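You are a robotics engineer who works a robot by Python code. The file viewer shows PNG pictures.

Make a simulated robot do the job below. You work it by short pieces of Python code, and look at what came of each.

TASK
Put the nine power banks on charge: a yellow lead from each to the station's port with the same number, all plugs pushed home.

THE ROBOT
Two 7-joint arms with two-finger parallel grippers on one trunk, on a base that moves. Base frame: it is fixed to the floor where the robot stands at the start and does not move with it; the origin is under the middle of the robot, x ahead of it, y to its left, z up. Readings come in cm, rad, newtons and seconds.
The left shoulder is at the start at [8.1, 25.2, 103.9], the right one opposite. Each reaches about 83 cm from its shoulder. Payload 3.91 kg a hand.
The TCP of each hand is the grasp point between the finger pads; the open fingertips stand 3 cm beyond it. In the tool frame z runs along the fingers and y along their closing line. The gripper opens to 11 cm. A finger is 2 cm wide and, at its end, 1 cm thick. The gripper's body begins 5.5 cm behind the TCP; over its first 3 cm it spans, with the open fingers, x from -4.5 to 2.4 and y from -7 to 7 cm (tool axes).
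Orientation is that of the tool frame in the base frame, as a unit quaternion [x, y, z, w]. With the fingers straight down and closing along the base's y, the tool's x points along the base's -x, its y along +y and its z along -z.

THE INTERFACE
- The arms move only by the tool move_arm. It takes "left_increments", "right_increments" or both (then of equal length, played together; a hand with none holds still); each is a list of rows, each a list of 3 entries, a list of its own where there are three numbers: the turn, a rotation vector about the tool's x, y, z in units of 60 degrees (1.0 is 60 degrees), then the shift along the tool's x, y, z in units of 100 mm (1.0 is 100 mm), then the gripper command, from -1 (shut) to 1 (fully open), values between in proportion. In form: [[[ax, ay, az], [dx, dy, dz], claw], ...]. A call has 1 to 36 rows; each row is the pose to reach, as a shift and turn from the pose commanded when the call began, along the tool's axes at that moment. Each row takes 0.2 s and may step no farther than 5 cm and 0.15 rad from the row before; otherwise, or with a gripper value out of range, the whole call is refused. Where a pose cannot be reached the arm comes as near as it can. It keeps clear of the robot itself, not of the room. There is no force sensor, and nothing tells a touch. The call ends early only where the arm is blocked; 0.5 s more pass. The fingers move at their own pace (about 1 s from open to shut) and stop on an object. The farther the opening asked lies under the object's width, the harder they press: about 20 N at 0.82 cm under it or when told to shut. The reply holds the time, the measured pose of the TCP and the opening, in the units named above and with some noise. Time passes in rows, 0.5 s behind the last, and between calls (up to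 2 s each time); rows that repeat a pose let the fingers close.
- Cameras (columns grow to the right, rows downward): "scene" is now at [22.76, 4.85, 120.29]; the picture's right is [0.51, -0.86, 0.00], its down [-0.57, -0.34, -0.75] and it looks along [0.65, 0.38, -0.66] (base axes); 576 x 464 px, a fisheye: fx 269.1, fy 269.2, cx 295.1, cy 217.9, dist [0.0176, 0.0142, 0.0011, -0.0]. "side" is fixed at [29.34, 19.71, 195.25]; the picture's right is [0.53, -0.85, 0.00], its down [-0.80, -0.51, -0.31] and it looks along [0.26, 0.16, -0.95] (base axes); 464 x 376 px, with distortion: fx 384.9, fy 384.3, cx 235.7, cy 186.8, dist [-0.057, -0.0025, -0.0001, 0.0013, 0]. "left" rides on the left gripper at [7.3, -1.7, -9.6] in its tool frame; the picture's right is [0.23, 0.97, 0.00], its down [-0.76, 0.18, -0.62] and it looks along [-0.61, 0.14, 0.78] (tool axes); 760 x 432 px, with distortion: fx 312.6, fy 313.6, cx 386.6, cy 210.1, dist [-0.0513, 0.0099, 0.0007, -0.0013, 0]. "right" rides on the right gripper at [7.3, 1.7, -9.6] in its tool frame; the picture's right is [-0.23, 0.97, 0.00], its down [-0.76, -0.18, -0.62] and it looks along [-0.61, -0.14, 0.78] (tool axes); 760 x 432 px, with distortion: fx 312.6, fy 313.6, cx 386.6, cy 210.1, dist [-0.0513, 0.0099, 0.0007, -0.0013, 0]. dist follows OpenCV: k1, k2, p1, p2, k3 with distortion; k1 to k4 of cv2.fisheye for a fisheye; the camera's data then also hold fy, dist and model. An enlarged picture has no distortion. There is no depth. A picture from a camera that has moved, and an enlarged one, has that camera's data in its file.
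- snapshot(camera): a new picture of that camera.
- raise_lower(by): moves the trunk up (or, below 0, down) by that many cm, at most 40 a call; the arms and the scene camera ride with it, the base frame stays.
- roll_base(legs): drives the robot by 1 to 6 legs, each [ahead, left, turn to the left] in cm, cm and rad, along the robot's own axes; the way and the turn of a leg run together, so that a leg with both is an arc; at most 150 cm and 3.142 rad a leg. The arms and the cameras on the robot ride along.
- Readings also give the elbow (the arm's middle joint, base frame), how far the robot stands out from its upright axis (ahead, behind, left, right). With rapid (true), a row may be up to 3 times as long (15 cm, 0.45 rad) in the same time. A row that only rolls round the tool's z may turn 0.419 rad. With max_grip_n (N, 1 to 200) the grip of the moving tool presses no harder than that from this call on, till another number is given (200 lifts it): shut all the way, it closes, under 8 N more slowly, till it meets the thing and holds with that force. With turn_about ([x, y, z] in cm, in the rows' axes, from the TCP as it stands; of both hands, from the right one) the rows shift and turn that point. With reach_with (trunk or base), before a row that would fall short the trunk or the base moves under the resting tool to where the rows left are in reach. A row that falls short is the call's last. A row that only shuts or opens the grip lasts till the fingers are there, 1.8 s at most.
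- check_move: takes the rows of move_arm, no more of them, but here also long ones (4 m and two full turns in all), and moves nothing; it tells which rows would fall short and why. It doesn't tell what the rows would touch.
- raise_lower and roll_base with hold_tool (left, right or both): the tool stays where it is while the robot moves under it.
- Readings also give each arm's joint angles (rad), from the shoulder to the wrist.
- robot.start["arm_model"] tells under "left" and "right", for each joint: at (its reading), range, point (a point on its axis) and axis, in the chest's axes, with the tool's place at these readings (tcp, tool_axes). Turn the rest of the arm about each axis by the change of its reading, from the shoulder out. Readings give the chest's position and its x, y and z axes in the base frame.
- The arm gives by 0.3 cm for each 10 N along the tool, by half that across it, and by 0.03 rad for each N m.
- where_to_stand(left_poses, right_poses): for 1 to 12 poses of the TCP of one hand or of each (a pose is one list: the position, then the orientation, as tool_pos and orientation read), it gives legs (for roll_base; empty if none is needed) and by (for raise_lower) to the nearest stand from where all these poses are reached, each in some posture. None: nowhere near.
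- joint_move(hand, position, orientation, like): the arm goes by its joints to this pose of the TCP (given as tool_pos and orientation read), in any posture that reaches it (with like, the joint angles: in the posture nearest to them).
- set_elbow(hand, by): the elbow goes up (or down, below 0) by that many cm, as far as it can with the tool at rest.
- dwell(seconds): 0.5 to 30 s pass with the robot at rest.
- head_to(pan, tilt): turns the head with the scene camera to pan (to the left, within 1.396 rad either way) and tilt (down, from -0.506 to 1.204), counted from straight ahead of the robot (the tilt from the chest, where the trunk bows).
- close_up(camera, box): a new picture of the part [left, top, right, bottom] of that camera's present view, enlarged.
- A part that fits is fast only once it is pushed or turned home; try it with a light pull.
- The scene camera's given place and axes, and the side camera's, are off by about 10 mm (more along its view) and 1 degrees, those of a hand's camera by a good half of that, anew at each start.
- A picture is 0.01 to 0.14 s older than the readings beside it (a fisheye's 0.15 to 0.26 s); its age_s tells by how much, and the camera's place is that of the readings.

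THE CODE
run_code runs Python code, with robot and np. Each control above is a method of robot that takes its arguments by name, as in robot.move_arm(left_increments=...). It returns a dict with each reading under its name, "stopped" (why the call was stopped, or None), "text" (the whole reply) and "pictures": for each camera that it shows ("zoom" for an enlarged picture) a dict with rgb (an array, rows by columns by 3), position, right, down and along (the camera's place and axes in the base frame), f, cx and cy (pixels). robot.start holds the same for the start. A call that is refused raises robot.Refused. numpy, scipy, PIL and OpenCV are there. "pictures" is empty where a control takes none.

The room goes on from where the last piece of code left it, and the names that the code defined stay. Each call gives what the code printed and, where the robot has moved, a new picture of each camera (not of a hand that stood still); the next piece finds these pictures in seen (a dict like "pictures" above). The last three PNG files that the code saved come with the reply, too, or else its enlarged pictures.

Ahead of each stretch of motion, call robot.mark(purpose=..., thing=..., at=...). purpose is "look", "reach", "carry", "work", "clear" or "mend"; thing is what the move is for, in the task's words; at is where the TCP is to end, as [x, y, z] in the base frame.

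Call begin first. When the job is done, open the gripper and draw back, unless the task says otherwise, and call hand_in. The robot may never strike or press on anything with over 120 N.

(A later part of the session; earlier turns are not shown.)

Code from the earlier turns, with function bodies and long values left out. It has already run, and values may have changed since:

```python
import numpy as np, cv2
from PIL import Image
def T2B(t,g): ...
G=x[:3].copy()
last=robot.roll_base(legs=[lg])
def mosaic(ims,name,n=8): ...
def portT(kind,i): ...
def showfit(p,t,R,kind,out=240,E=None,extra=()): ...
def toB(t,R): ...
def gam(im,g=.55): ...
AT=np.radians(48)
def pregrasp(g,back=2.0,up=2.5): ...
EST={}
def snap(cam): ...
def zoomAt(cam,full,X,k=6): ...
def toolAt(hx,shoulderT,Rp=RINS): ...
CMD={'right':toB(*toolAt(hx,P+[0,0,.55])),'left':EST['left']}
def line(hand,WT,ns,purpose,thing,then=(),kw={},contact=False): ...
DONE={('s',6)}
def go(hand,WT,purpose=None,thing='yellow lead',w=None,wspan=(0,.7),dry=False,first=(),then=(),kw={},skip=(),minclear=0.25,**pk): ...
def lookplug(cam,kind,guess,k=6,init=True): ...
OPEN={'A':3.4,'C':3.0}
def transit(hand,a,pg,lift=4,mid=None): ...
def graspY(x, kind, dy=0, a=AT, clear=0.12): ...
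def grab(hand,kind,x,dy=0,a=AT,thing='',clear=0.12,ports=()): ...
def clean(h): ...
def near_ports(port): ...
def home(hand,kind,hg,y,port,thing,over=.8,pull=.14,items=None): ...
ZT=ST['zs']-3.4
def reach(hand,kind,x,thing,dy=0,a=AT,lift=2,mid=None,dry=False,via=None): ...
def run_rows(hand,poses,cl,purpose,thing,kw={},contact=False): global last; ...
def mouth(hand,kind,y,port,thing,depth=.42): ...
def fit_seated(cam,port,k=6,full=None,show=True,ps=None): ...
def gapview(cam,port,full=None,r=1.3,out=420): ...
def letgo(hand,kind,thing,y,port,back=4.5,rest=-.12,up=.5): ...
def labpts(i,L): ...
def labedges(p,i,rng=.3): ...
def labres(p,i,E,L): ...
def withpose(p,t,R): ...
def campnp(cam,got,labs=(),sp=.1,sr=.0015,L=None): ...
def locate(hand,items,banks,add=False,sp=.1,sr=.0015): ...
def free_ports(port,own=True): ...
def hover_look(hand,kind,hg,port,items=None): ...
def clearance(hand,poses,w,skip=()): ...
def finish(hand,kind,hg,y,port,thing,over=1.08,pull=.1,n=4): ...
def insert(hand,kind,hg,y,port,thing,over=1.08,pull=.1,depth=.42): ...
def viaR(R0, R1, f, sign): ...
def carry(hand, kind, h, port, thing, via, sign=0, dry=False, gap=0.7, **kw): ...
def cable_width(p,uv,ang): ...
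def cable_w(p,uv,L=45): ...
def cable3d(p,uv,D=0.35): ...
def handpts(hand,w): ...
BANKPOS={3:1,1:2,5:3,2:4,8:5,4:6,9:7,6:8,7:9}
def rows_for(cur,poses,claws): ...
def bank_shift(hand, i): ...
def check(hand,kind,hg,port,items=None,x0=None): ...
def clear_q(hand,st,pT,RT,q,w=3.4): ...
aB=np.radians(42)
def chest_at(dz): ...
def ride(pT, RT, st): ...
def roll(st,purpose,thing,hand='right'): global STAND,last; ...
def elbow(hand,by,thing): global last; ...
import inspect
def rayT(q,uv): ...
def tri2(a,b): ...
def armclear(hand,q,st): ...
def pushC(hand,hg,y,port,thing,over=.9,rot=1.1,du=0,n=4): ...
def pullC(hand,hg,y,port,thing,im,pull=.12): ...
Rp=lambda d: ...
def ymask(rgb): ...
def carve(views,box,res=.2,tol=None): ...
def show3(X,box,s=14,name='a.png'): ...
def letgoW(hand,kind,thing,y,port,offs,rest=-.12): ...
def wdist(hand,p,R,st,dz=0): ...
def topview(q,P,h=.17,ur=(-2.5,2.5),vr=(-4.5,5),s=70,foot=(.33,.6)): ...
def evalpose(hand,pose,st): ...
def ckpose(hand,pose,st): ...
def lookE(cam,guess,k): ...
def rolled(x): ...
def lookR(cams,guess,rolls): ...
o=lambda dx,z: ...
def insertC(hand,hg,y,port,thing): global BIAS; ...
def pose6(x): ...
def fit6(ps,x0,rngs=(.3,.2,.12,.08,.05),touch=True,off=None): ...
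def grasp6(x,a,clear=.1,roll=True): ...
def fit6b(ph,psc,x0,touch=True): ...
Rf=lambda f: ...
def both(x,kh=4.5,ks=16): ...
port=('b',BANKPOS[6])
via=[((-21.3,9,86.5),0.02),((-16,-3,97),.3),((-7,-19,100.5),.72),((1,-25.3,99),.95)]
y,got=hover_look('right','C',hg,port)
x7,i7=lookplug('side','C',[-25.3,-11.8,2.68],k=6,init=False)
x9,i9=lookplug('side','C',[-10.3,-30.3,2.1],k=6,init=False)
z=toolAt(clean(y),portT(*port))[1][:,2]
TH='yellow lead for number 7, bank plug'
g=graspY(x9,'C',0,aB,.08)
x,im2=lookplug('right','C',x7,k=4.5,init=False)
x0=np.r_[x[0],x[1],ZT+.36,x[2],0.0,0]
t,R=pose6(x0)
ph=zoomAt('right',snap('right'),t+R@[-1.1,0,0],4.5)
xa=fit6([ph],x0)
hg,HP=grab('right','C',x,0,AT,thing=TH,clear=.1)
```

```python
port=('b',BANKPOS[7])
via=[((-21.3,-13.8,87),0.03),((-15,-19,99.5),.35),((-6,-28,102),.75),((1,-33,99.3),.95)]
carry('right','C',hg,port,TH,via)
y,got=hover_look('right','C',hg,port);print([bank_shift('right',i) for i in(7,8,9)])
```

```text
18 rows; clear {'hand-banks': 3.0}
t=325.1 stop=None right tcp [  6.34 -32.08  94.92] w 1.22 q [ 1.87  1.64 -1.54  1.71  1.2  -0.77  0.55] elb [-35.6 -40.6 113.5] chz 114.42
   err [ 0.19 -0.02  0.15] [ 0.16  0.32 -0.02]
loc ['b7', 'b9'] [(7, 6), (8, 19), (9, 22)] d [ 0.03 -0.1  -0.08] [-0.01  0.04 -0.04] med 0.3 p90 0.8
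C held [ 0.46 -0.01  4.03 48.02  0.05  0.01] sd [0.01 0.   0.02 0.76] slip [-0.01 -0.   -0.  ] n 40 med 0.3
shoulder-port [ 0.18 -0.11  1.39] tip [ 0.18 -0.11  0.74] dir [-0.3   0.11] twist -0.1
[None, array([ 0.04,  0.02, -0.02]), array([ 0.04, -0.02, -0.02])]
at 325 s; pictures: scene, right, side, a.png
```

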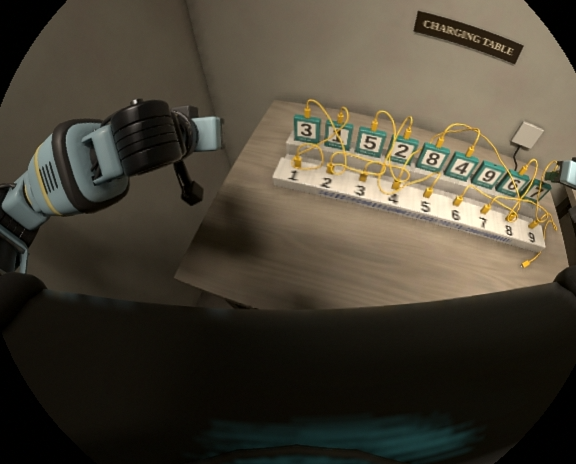

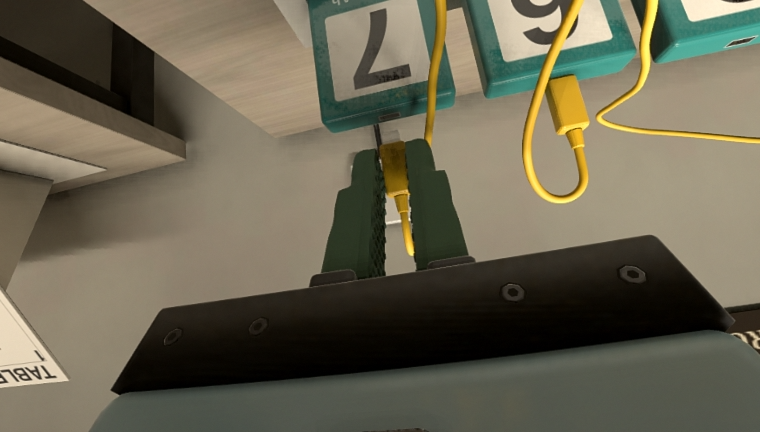

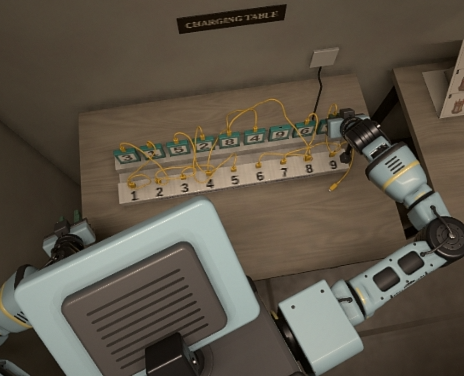

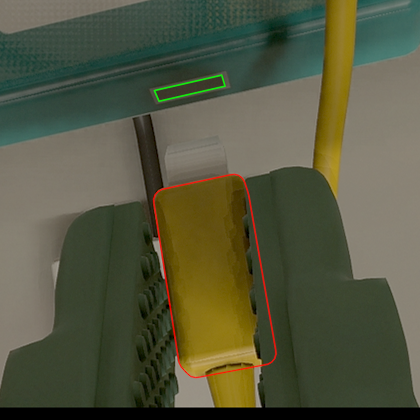

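```python
src=inspect.getsource(check).replace("    locate(hand,free_ports","    bs=CKB or bs\n    locate(hand,free_ports");exec(src);CKB=[7,8]
print(insertC('right',hg,y,port,TH))
```

```text
t=326.1 stop=None right tcp [  6.22 -31.92  94.  ] w 1.22 q [ 1.84  1.64 -1.56  1.72  1.15 -0.72  0.61] elb [-35.8 -40.8 113.4] chz 114.47
   err [0.11 0.24 0.26] [-0.08 -1.01 -0.03]
loc ['b7'] [(7, 8), (8, 22)] d [-0.01 -0.02 -0.03] [-0.02  0.04 -0.07] med 0.2 p90 0.6
bank shift [ 0.08 -0.03 -0.  ]
C held [ 0.46 -0.    4.02 47.91 -0.11 -0.19] sd [0.02 0.   0.02 0.96] slip [-0.01 -0.   -0.  ] n 39 med 0.5
shoulder-port [0.07 0.27 0.61] tip [ 0.08  0.27 -0.04] dir [0.86 0.04]
STOP at mouth
False
at 326 s; pictures: scene, right, side, a.png
```

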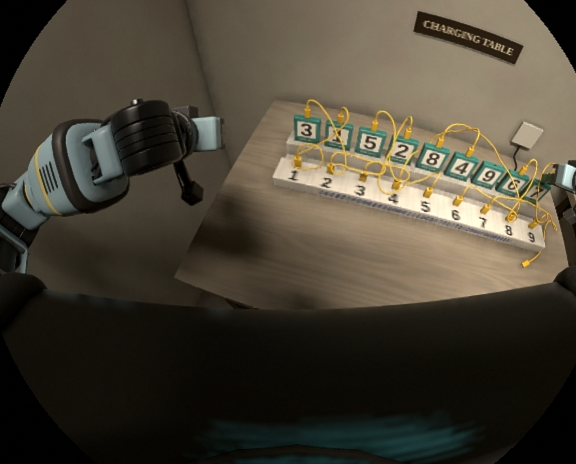

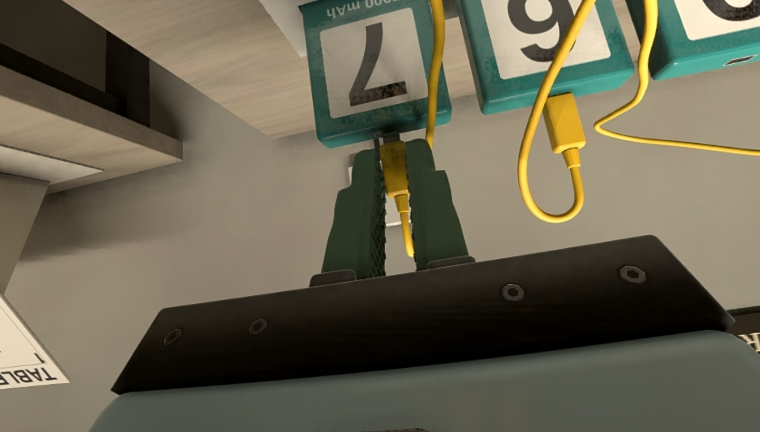

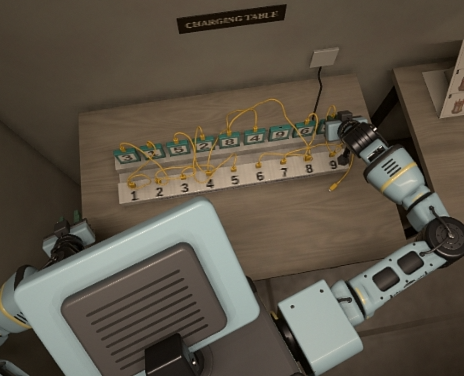

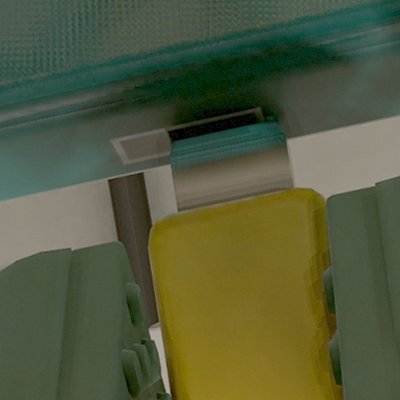

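```python
P=portT(*port);h=clean(y);B2=np.array([-.04,-.2,0])
line('right',[toolAt(h,P+B2+[0,0,.78])],[2],'mend',TH,contact=True)
y2,d=check('right','C',hg,port)
```

```text
t=326.9 stop=None right tcp [  6.17 -31.91  94.02] w 1.22 q [ 1.84  1.64 -1.55  1.72  1.17 -0.73  0.59] elb [-35.8 -40.8 113.4] chz 114.45
   err [ 0.05  0.38 -0.14] [ 0.02 -0.64  0.12]
loc ['b7'] [(7, 9), (8, 22)] d [ 0.04 -0.09 -0.01] [-0.04  0.   -0.06] med 0.16 p90 0.61
bank shift [-0.04 -0.15  0.02]
C held [ 0.46 -0.    4.03 47.93 -0.1  -0.19] sd [0.02 0.   0.02 0.96] slip [-0.01 -0.   -0.  ] n 39 med 0.5
shoulder-port [0.11 0.24 0.64] tip [ 0.12  0.25 -0.01] dir [0.53 0.09]
at 327 s; pictures: scene, side, a.png
```

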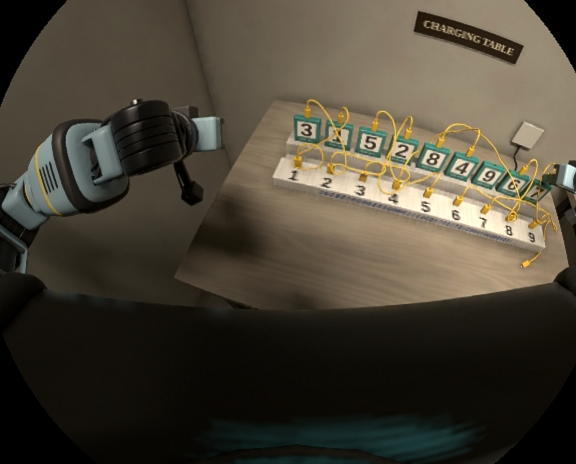

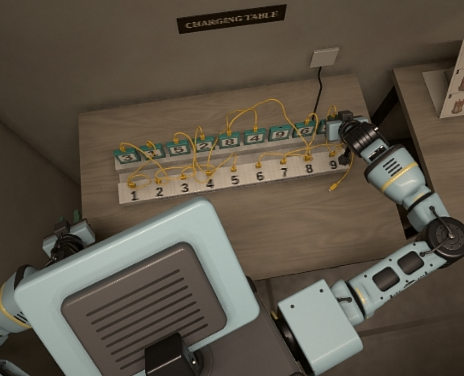

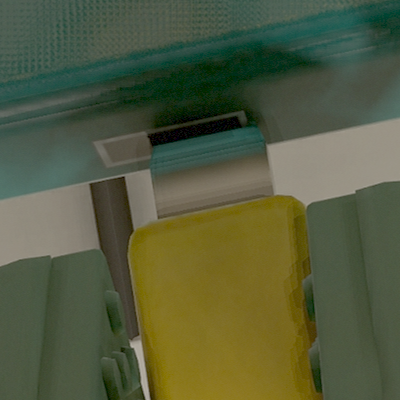

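```python
B2=np.array([-.04,-.17,0])
line('right',[toolAt(h,P+B2+[0,0,1.15])],[2],'mend',TH,contact=True)
y2,d=check('right','C',hg,port)
```

```text
t=327.6 stop=None right tcp [  6.12 -32.14  94.39] w 1.22 q [ 1.85  1.64 -1.54  1.73  1.17 -0.75  0.58] elb [-36.1 -40.8 113.6] chz 114.45
   err [-0.07  0.16 -0.19] [-0.18 -0.22 -0.03]
loc ['b7'] [(7, 8), (8, 22)] d [ 0.04 -0.08 -0.06] [-0.02  0.03 -0.08] med 0.18 p90 0.57
bank shift [ 0.   -0.05 -0.03]
C held [ 0.47 -0.01  4.02 47.54  0.13  0.08] sd [0.02 0.   0.02 0.97] slip [-0.01 -0.   -0.  ] n 40 med 0.44
shoulder-port [-0.07 -0.07  0.95] tip [-0.08 -0.07  0.3 ] dir [-0.3  -0.29]
at 328 s; pictures: scene, right, side, a.png
```

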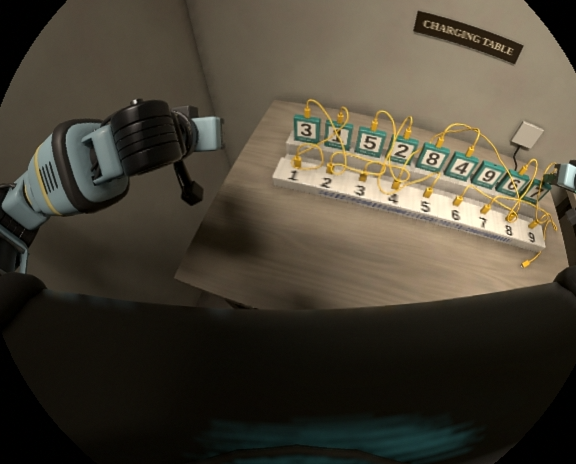

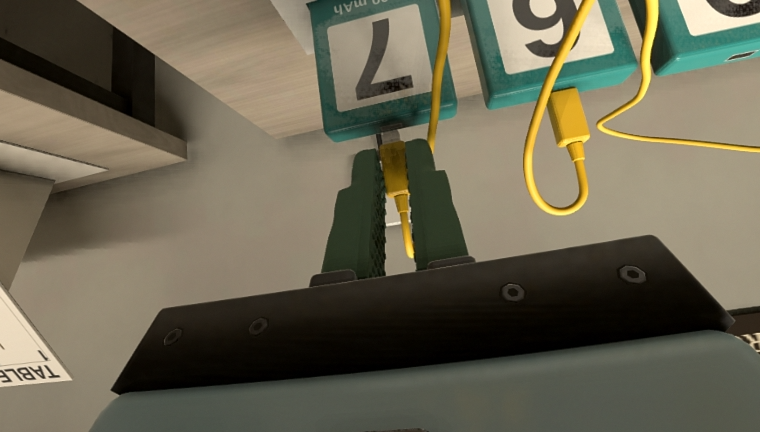

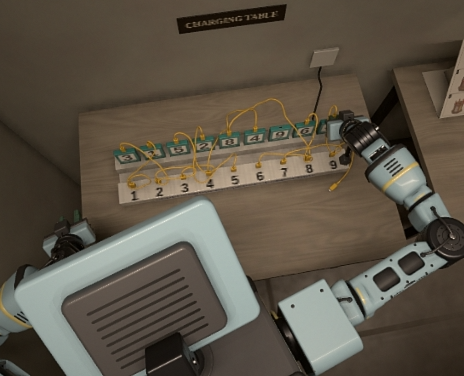

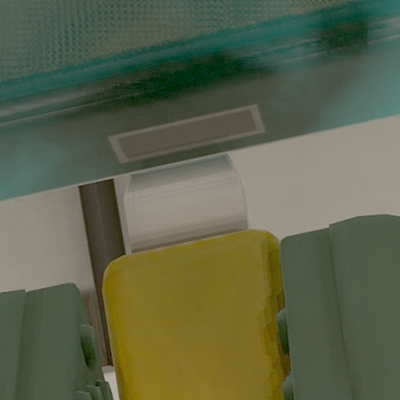

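```python
B2=np.array([-.01,-.15,0])
line('right',[toolAt(h,P+B2+[0,0,.36])],[3],'work',TH,contact=True)
y2,d=check('right','C',hg,port)
```

```text
t=328.5 stop=None right tcp [  5.88 -31.87  93.79] w 1.22 q [ 1.84  1.64 -1.55  1.73  1.15 -0.72  0.61] elb [-35.9 -40.6 113.2] chz 114.46
   err [-0.17  0.29  0.14] [-0.17 -0.8  -0.1 ]
loc ['b7'] [(7, 9), (8, 22)] d [ 0.06 -0.1  -0.01] [-0.03  0.02 -0.08] med 0.2 p90 0.59
bank shift [-0.06 -0.04 -0.02]
C held [ 0.47  0.    4.02 47.51 -0.2  -0.04] sd [0.02 0.   0.02 1.03] slip [-0.01 -0.   -0.  ] n 39 med 0.56
shoulder-port [-0.03  0.07  0.54] tip [-0.03  0.07 -0.11] dir [0.25 0.02]
at 329 s; pictures: scene, right, side, a.png
```

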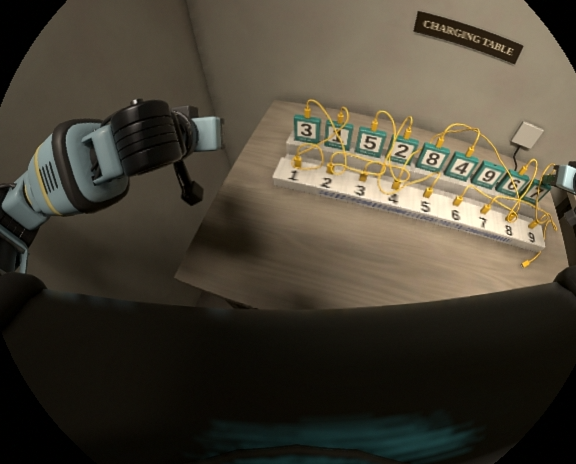

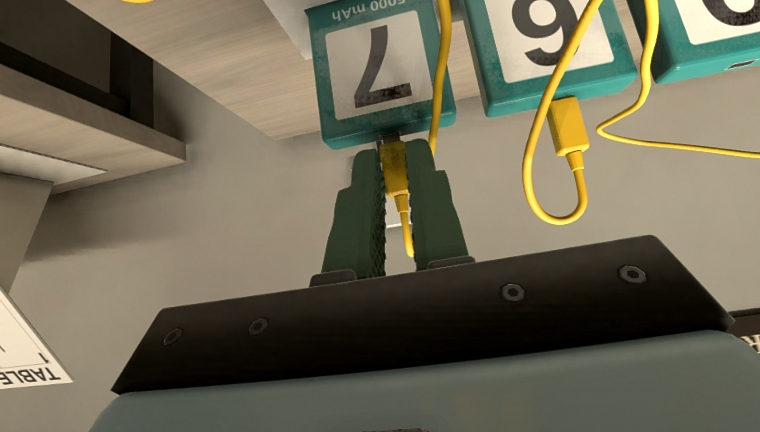

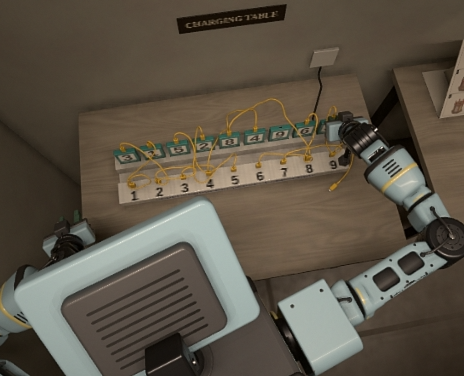

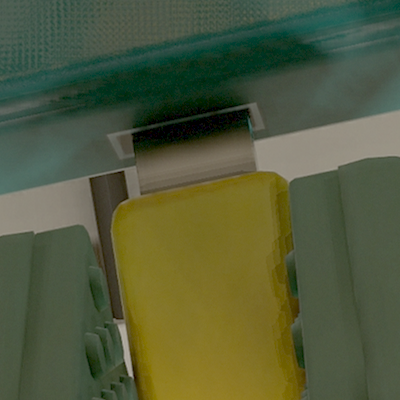

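```python
BIAS=np.array([.03,-.17,0])
y4,d4,im4=pushC('right',hg,y,port,TH)
Image.open('a.png').save('b.png')
if d4[2]<.07: y3,d=pullC('right',hg,y,port,TH,im4,pull=.14)
```

```text
t=329.5 stop=None right tcp [  6.12 -31.97  93.37] w 1.22 q [ 1.82  1.64 -1.55  1.71  1.16 -0.7   0.59] elb [-35.7 -40.7 113.5] chz 114.32
   err [-0.11  0.21  0.88] [-0.11 -1.74  0.34]
loc ['b7'] [(7, 10), (8, 21)] d [-0.01 -0.06 -0.01] [ 0.01  0.05 -0.06] med 0.16 p90 0.57
bank shift [-0.08 -0.06 -0.01]
C held [ 0.35 -0.01  4.12 52.59  0.3   0.32] sd [0.01 0.   0.02 0.76] slip [-0.01 -0.   -0.01] n 41 med 0.91
shoulder-port [0.17 0.05 0.01] tip [ 0.23  0.04 -0.64] dir [ 5.17 -0.35]
t=330.4 stop=None right tcp [  6.11 -32.1   93.38] w 1.22 q [ 1.82  1.64 -1.55  1.72  1.17 -0.71  0.58] elb [-35.7 -40.8 113.2] chz 114.43
   err [-0.12  0.21 -0.15] [-0.14 -0.32  0.4 ]
loc ['b7'] [(7, 10), (8, 21)] d [-0.01 -0.09 -0.01] [-0.05  0.03 -0.06] med 0.2 p90 0.6
bank shift [-0.09 -0.09 -0.01]
C held [ 0.34 -0.01  4.12 52.82  0.34  0.33] sd [0.01 0.   0.02 0.83] slip [-0.01 -0.   -0.01] n 40 med 0.75
shoulder-port [0.15 0.04 0.02] tip [ 0.21  0.03 -0.63] dir [ 5.05 -0.47]
at 330 s; pictures: scene, right, side, b.png, a.png
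```

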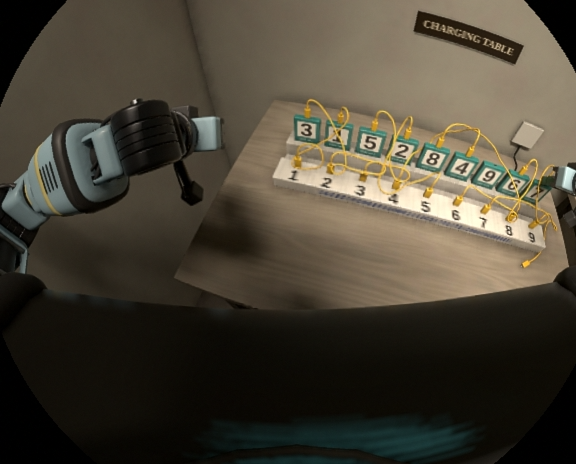

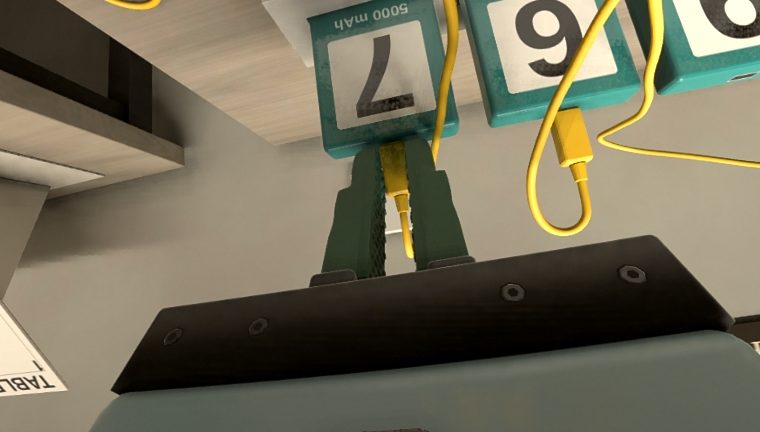

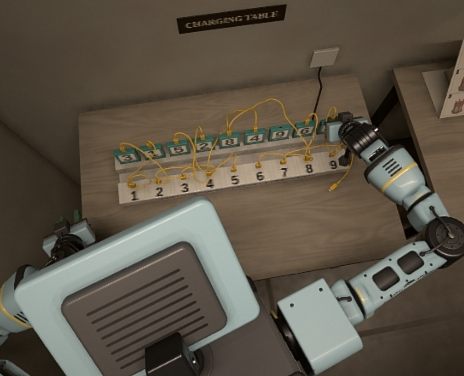

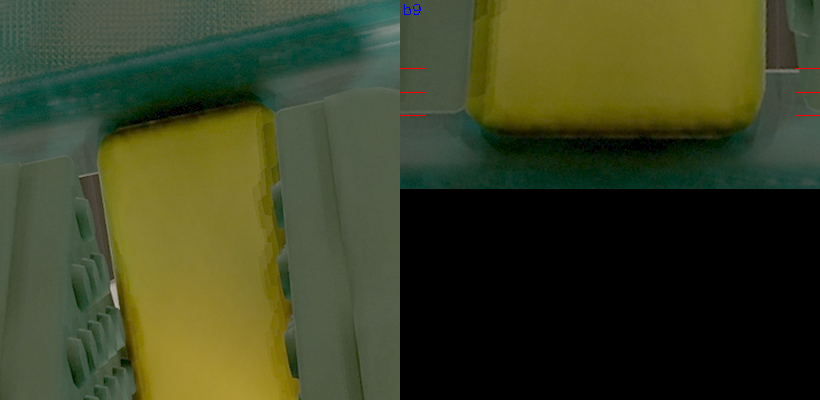

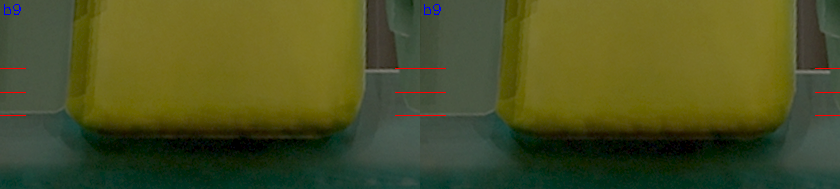

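```python
DONE.add(port);OPEN['C']=2.4;z=toolAt(clean(y),portT(*port))[1][:,2];BIAS=np.array([.06,-.15,0])
letgoW('right','C',TH,y,port,[tuple(-7*f*z+[0,0,f])+(0,) for f in(.12,.32,.55,.78,.93,1)],rest=-.12)
locate('right',[('b',7)],[7,8,9]);print([bank_shift('right',i) for i in (8,9)])
mosaic([gapview('right',('b',i),r=.9) for i in(8,9)],'c.png')
TH='yellow lead for number 9, bank plug';OPEN['C']=2.6
x9,i9=lookplug('scene','C',x9,k=12,init=False);mosaic([i9],'a.png')
q=zoomAt('scene',snap('scene'),T2B([0,-30,83],G),5);Image.fromarray(gam(q['rgb'],.6)).save('b.png')
for dy,a in((0,aB),(-.15,aB),(-.25,aB),(-.15,.68)):
    g=graspY(x9,'C',dy,a,.08);print(dy,a,clearance('right',[toB(*pregrasp(g)),toB(*g)],2.6,('table',)))
reach('right','C',x9,TH,dy=-.18,a=aB,mid=(-6,-33,96.5),dry=True)
```

```text
t=332.6 stop=None right tcp [  1.4  -32.26  99.18] w 2.38 q [ 1.89  1.79 -1.44  1.91  1.24 -0.87  0.55] elb [-40.7 -41.8 114.2] chz 114.09
   err [-0.1   0.03 -0.27] [-0.08 -0.5   0.39]
loc ['b7'] [(7, 9), (8, 19), (9, 30)] d [0.07 0.01 0.  ] [-0.05 -0.08  0.09] med 0.26 p90 0.59
[array([ 0.09,  0.05, -0.04]), array([ 0.03, -0.01, -0.03])]
C fit [-10.401 -29.997   2.13   -0.   ] n 70 med 0.15
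0 0.7330382858376184 {'hand-station': 0.7, 'hand-s9': 0.8}
-0.15 0.7330382858376184 {'hand-station': 0.9, 'hand-s9': 1.6}
-0.25 0.7330382858376184 {'hand-station': 1.0, 'hand-s9': 2.2}
-0.15 0.68 {'hand-station': 1.0, 'hand-s9': 1.7}
16 rows; clear {'hand-station': 2.5}
every row is in reach
[ -1.6 -32.5  98.2] True [ 1.9   1.75 -1.39  1.81  1.49 -1.18  0.67] elb [-39. -42. 114.] wr [-10. -33. 115.]
[ -5.5 -33.   96.5] True [ 1.89  1.71 -1.39  1.64  1.77 -1.45  0.85] elb [-38. -41. 114.] wr [ -8. -37. 115.]
[ -7.3 -34.1  91.1] True [ 1.8   1.61 -1.51  1.33  2.1  -1.56  0.93] elb [-35. -40. 113.] wr [ -4. -43. 108.]
[ -8.5 -33.9  85. ] True [ 1.66  1.48 -1.64  1.08  2.38 -1.58  0.92] elb [-32. -39. 111.] wr [ -4. -46.  99.]
at 333 s; pictures: scene, right, side, c.png, a.png, b.png
```

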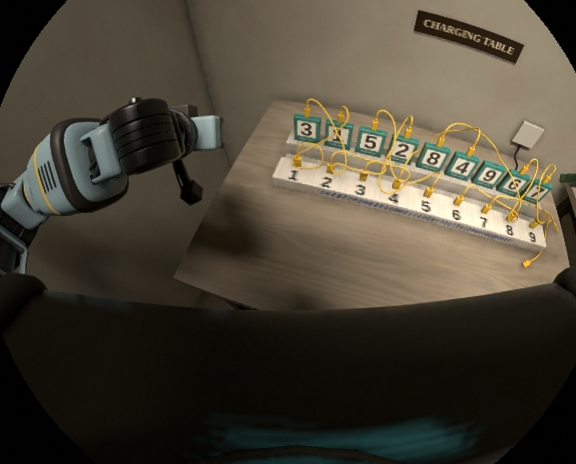

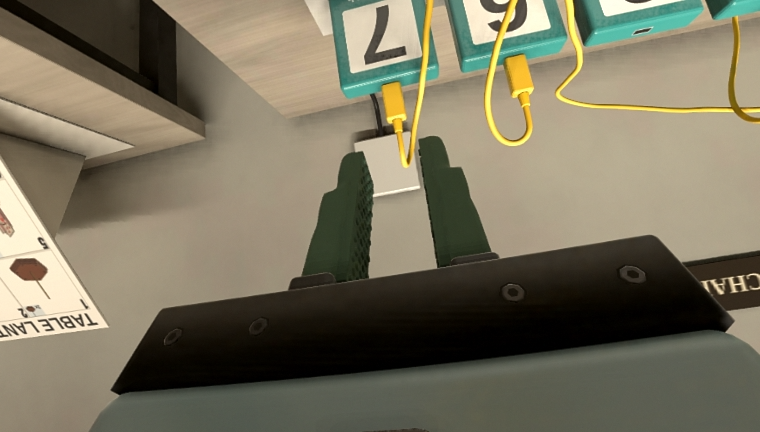

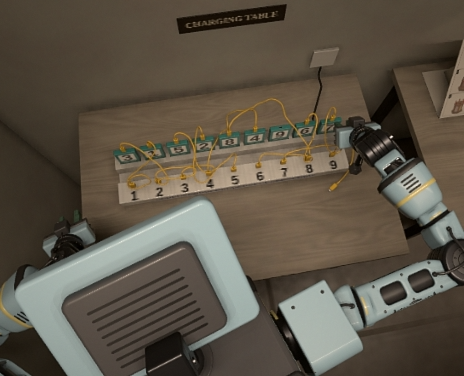

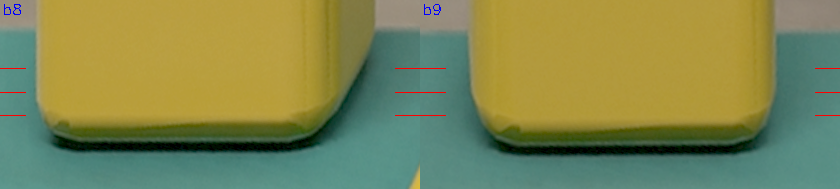

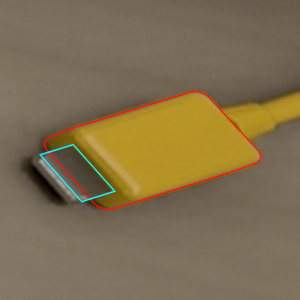

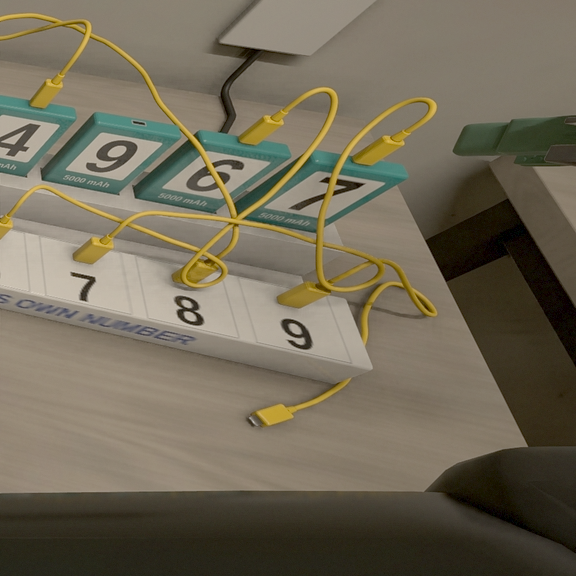

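```python
dy9=-.15
reach('right','C',x9,TH,dy=dy9,a=aB,mid=(-6.5,-33,96.5))
x,im2=lookplug('right','C',x9,k=4.5,init=False)
x0=np.r_[x[0],x[1],ZT+.36,x[2],0.0,0];t,R=pose6(x0);ph=zoomAt('right',snap('right'),t+R@[-1.1,0,0],4.5);xa=fit6([ph],x0)
mosaic([im2,gam(showfit(ph,*pose6(xa),'C',300),.7)],'a.png')
go('right',[graspY(x,'C',dy9,aB,.1)],'reach',TH,dry=True,skip=('table',))
```

```text
16 rows; clear {'hand-station': 2.4}
t=336.3 stop=None right tcp [ -8.57 -33.97  84.75] w 2.48 q [ 1.67  1.47 -1.67  1.06  2.38 -1.58  0.88] elb [-31.6 -38.5 110.9] chz 114.5
   err [-0.18 -0.2  -0.22] [-0.03 -0.46  0.01]
C fit [-10.461 -29.866   2.128   0.   ] n 81 med 0.59
[-10.45 -29.9   78.31] [122.2   9.4   1.2] sd [0.01 0.01 0.02 0.   0.03 0.02] 79 0.31
3 rows; clear {'hand-station': 1.0, 'hand-s9': 1.7}
every row is in reach
[ -9.1 -32.5  81. ] True [ 1.6   1.43 -1.71  1.06  2.43 -1.49  0.85] elb [-30. -38. 110.] wr [ -4. -44.  95.]
at 336 s; pictures: scene, right, side, a.png
```

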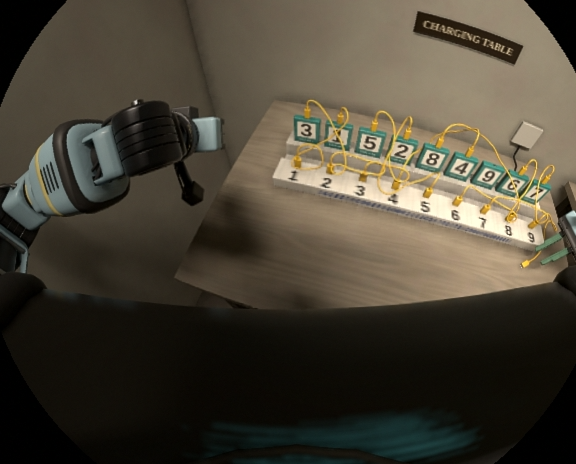

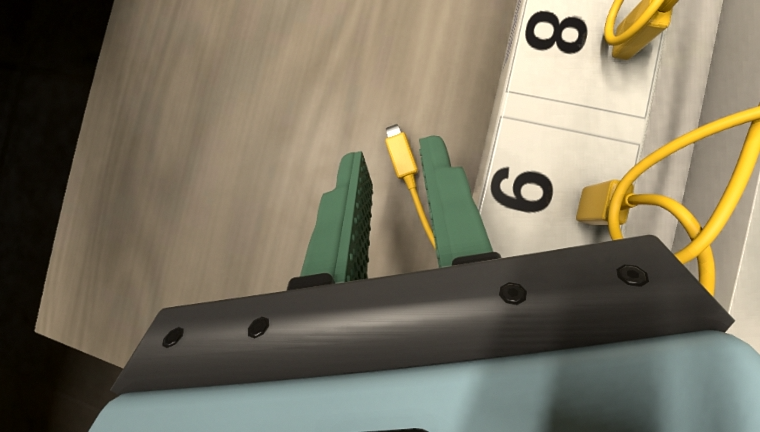

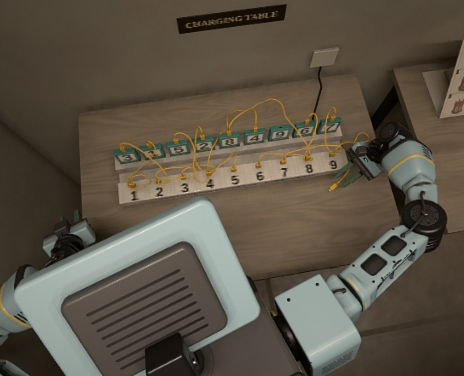

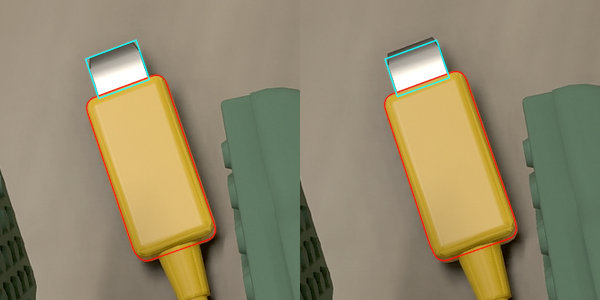

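```python
rs=both(x,ks=12)
```

```text
[-10.44 -29.89  78.49] [122.   -1.6  -1.5] [0.05 0.03] sd [0.01 0.01 0.03] [0.1 0.4 0.3]
[-10.44 -29.89  78.49] [122.   -1.6  -1.5] [0.05 0.03] sd [0.01 0.01 0.03] [0.1 0.4 0.3]
[-10.44 -29.89  78.5 ] [122.   -1.6  -1.5] [0.04 0.04] sd [0.01 0.01 0.04] [0.1 0.4 0.3]
[-10.44 -29.89  78.49] [122.   -1.6  -1.6] [0.05 0.03] sd [0.01 0.01 0.04] [0.1 0.4 0.4]
at 336 s; pictures: a.png
```

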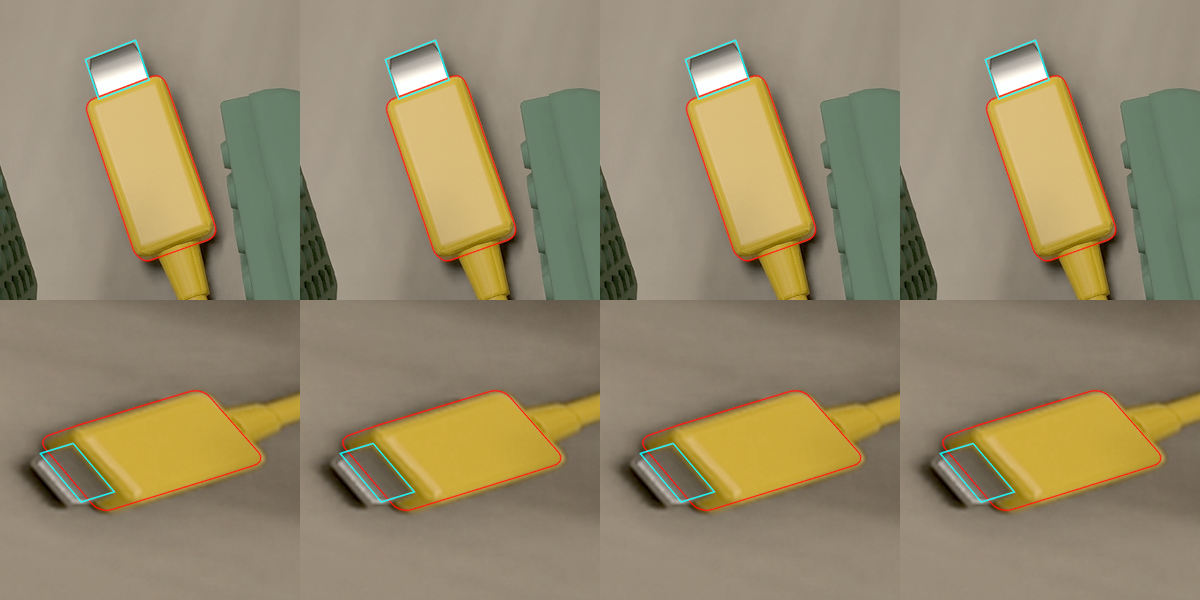

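```python
hg,HP=grab('right','C',x,dy9,aB,thing=TH,clear=.15);OPEN['C']=3.0
port=('b',BANKPOS[9])
via=[((-9.6,-33,87),0.02),((-8.5,-30,99.5),.3),((-4,-22,102),.72),((2,-17.5,99.2),.95)]
carry('right','C',hg,port,TH,via,dry=True)
```

```text
6 rows; clear {'hand-station': 1.0, 'hand-s9': 1.7}
t=338.1 stop=None right tcp [ -9.1  -32.57  80.92] w 1.21 q [ 1.58  1.43 -1.69  1.06  2.42 -1.49  0.84] elb [-30.3 -38.1 109.8] chz 114.5
   err [-0.03 -0.13 -0.12] [-0.28 -0.14  0.15]
C held [ 0.59  0.02  3.93 42.04 -0.68  0.43] sd [0.02 0.01 0.03 0.23] slip [ 0.11 -0.    0.14] n 39 med 0.34
height over table 0.02 tilt -0.3
19 rows; clear {'hand-station': 2.1, 'hand-banks': 2.9, 'hand-s9': 2.1}
every row is in reach
[ -9.4 -32.4  88.7] True [ 1.74  1.59 -1.58  1.3   2.25 -1.55  0.99] elb [-34. -40. 113.] wr [ -5. -43. 104.]
[ -8.  -29.1  99.5] True [ 1.92  1.7  -1.35  1.71  1.89 -1.57  1.09] elb [-38. -41. 114.] wr [ -8. -35. 118.]
[ -5.  -23.8 101.4] True [ 1.95  1.69 -1.31  2.01  1.53 -1.39  1.08] elb [-37. -41. 114.] wr [-11. -26. 119.]
[  1.1 -18.3  99.6] True [ 1.87  1.56 -1.39  2.12  1.   -1.14  1.11] elb [-33. -40. 114.] wr [-11. -18. 114.]
[  6.  -16.1  94.5] True [ 1.77  1.42 -1.47  2.    0.7  -0.98  1.18] elb [-30. -38. 112.] wr [ -8. -16. 107.]
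at 338 s; pictures: scene, right, side, a.png
```

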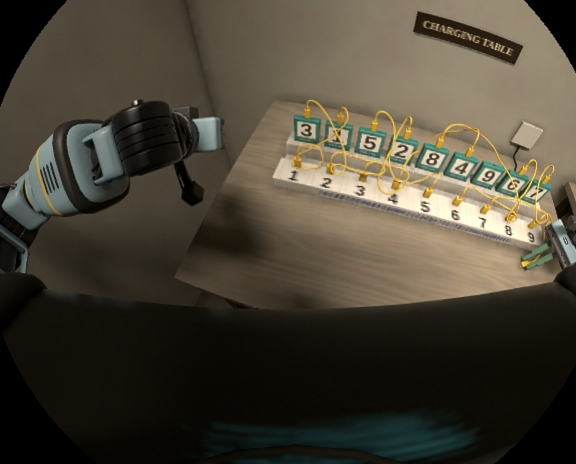

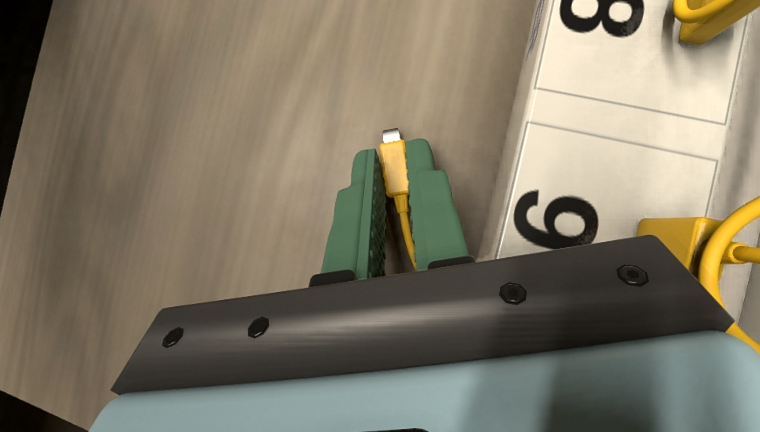

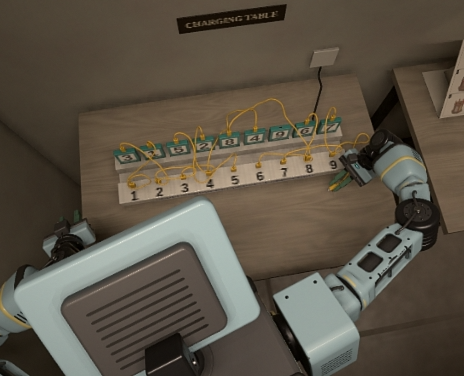

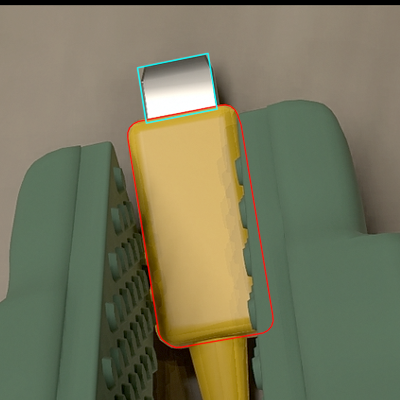

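```python
carry('right','C',hg,port,TH,via)
y,got=hover_look('right','C',hg,port);print([bank_shift('right',i) for i in(6,7,8)])
```

```text
19 rows; clear {'hand-station': 2.1, 'hand-banks': 2.9, 'hand-s9': 2.1}
t=342.3 stop=None right tcp [  5.92 -15.79  94.25] w 1.19 q [ 1.77  1.43 -1.48  2.01  0.68 -0.98  1.19] elb [-29.4 -37.6 111.8] chz 114.35
   err [-0.02  0.27 -0.22] [-0.04 -0.39  0.32]
loc ['b7'] [(5, 7), (6, 20), (7, 22), (8, 34), (9, 21)] d [ 0.02  0.03 -0.  ] [ 0.01 -0.    0.22] med 0.24 p90 0.71
C held [ 0.62 -0.02  3.94 41.81  0.42  0.53] sd [0.02 0.   0.03 0.97] slip [0.02 0.01 0.  ] n 36 med 0.59
shoulder-port [0.01 0.23 1.16] tip [0.01 0.23 0.51] dir [ 0.1  -0.45] twist -0.0
[array([-0.01,  0.  ,  0.  ]), array([ 0.04, -0.02, -0.01]), array([ 0.07, -0.03, -0.02])]
at 342 s; pictures: scene, right, side, a.png
```

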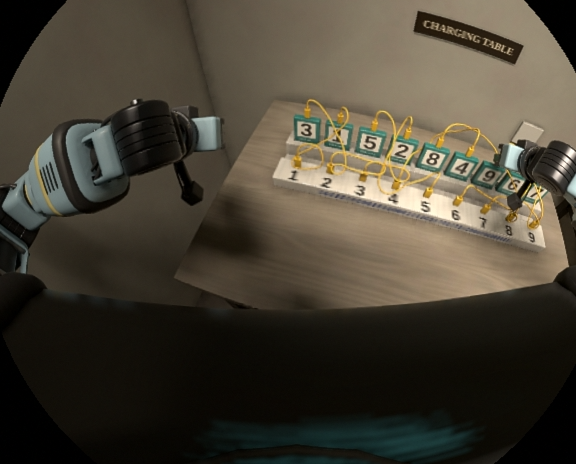

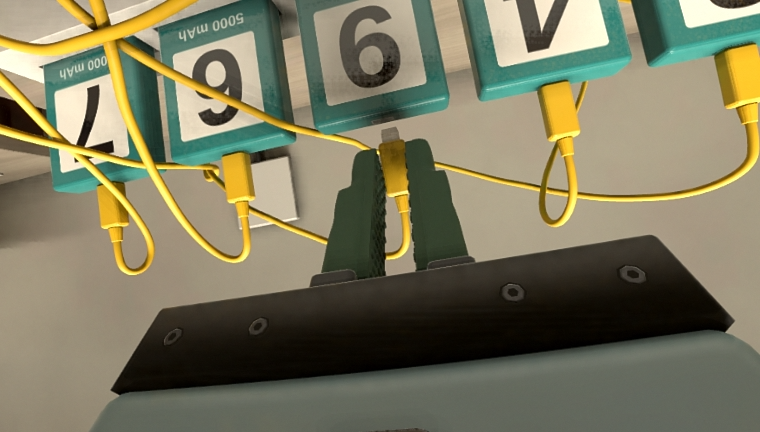

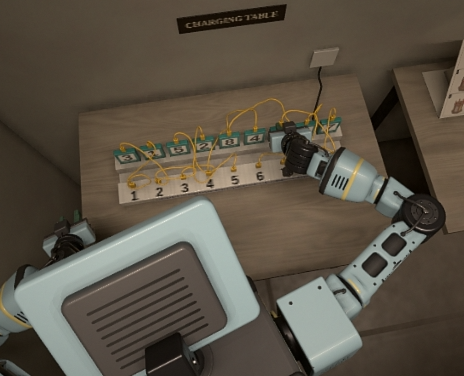

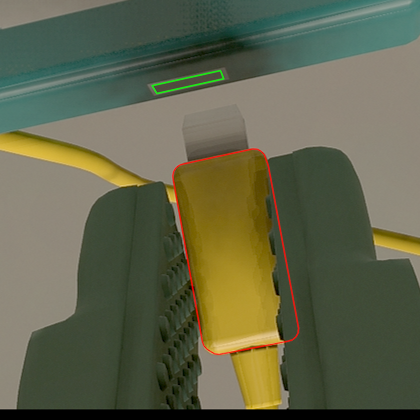

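```python
CKB=[6,8];CMD['right']=EST['right'];P=portT(*port);h=clean(y);B2=np.array([0.02,-.01,0])
line('right',[toolAt(h,P+B2+[0,0,.88])],[2],'work',TH,contact=True)
y2,d=check('right','C',hg,port)
```

```text
t=343.2 stop=None right tcp [  5.86 -16.07  94.1 ] w 1.19 q [ 1.76  1.42 -1.48  2.01  0.68 -0.98  1.19] elb [-29.4 -37.6 111.8] chz 114.35
   err [-0.09 -0.06  0.02] [-0.19  0.26 -0.18]
loc [] [(6, 20), (8, 34)] d [-0.01  0.07  0.01] [-0.    0.01  0.04] med 0.06 p90 0.17
bank shift [ 0.03 -0.02 -0.01]
C held [ 0.63 -0.02  3.93 41.48  0.39  0.56] sd [0.03 0.01 0.04 1.5 ] slip [0.02 0.01 0.01] n 37 med 0.64
shoulder-port [-0.13  0.01  0.91] tip [-0.14  0.    0.26] dir [-0.59 -0.57]
at 343 s; pictures: scene, side, a.png
```

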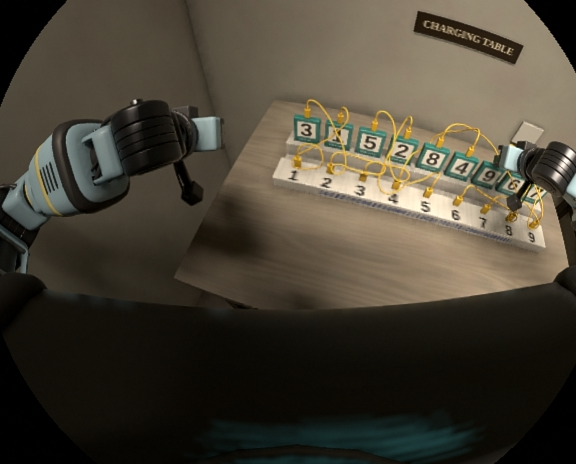

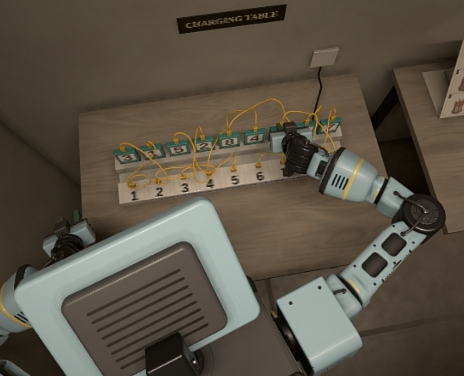

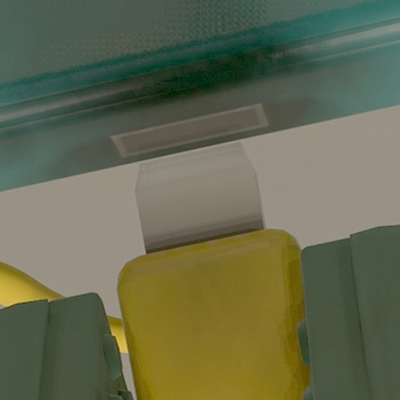

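```python
B2=np.array([0.09,-.04,0])
line('right',[toolAt(h,P+B2+[0,0,.33])],[3],'work',TH,contact=True)
y2,d=check('right','C',hg,port)
```

```text
t=344.0 stop=None right tcp [  6.07 -16.1   93.62] w 1.19 q [ 1.75  1.42 -1.48  2.    0.67 -0.97  1.2 ] elb [-29.4 -37.7 111.5] chz 114.36
   err [-0.03 -0.02  0.16] [-0.2  -0.15 -0.15]
loc [] [(6, 22), (8, 34)] d [0.   0.06 0.03] [0.01 0.03 0.02] med 0.1 p90 0.16
bank shift [-0.02 -0.01 -0.01]
C held [ 0.64 -0.02  3.9  40.38  0.28  0.48] sd [0.03 0.01 0.04 1.54] slip [0.02 0.01 0.01] n 38 med 0.52
shoulder-port [0.04 0.01 0.54] tip [ 0.03  0.   -0.11] dir [-1.3  -0.44]
at 344 s; pictures: scene, right, side, a.png
```

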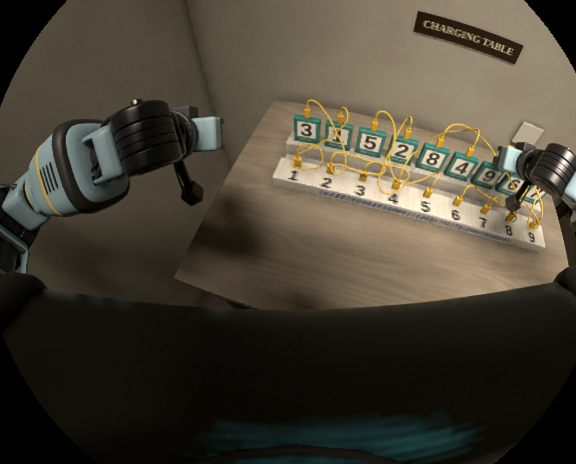

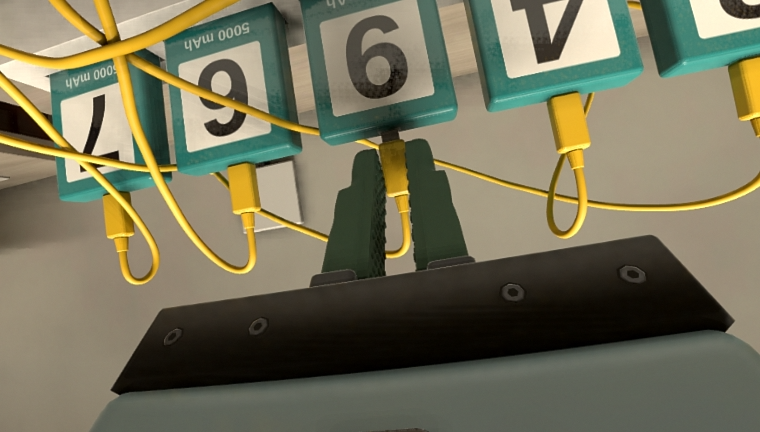

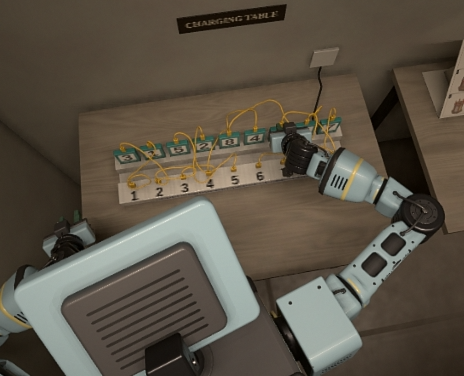

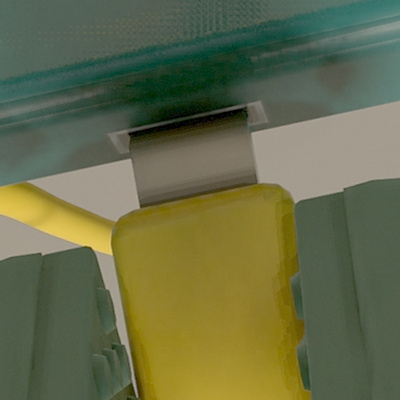

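```python
BIAS=np.array([.07,-.03,0])
y4,d4,im4=pushC('right',hg,y,port,TH)
Image.open('a.png').save('b.png')
if d4[2]<.07: y3,d=pullC('right',hg,y,port,TH,im4,pull=.12)
```

```text
t=345.0 stop=None right tcp [  5.97 -16.02  93.17] w 1.19 q [ 1.74  1.41 -1.48  2.    0.64 -0.96  1.23] elb [-29.2 -37.5 111.8] chz 114.42
   err [-0.03  0.05  0.9 ] [-0.24 -1.56 -0.4 ]
loc [] [(6, 24), (8, 33)] d [ 0.08  0.   -0.05] [0.07 0.06 0.03] med 0.06 p90 0.18
bank shift [ 0.09 -0.01 -0.  ]
C held [ 0.54 -0.03  3.95 43.49  0.81  0.45] sd [0.03 0.01 0.04 1.54] slip [-0.02  0.01 -0.01] n 36 med 0.64
shoulder-port [ 0.12 -0.    0.02] tip [ 0.15 -0.01 -0.63] dir [ 2.14 -0.97]
t=346.0 stop=None right tcp [  6.05 -15.99  93.23] w 1.19 q [ 1.74  1.42 -1.47  2.    0.66 -0.98  1.21] elb [-29.2 -37.5 111.8] chz 114.42
   err [-0.03  0.01 -0.07] [-0.35  0.39 -0.46]
loc [] [(6, 24), (8, 33)] d [-0.01  0.02 -0.05] [-0.01  0.02  0.01] med 0.07 p90 0.14
bank shift [-0.08 -0.05 -0.01]
C held [ 0.57 -0.03  3.94 42.52  0.61  0.5 ] sd [0.02 0.01 0.04 1.43] slip [-0.02  0.01 -0.01] n 36 med 0.58
shoulder-port [0.13 0.01 0.04] tip [ 0.13 -0.   -0.61] dir [ 0.31 -0.95]
at 346 s; pictures: scene, right, side, b.png, a.png
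```

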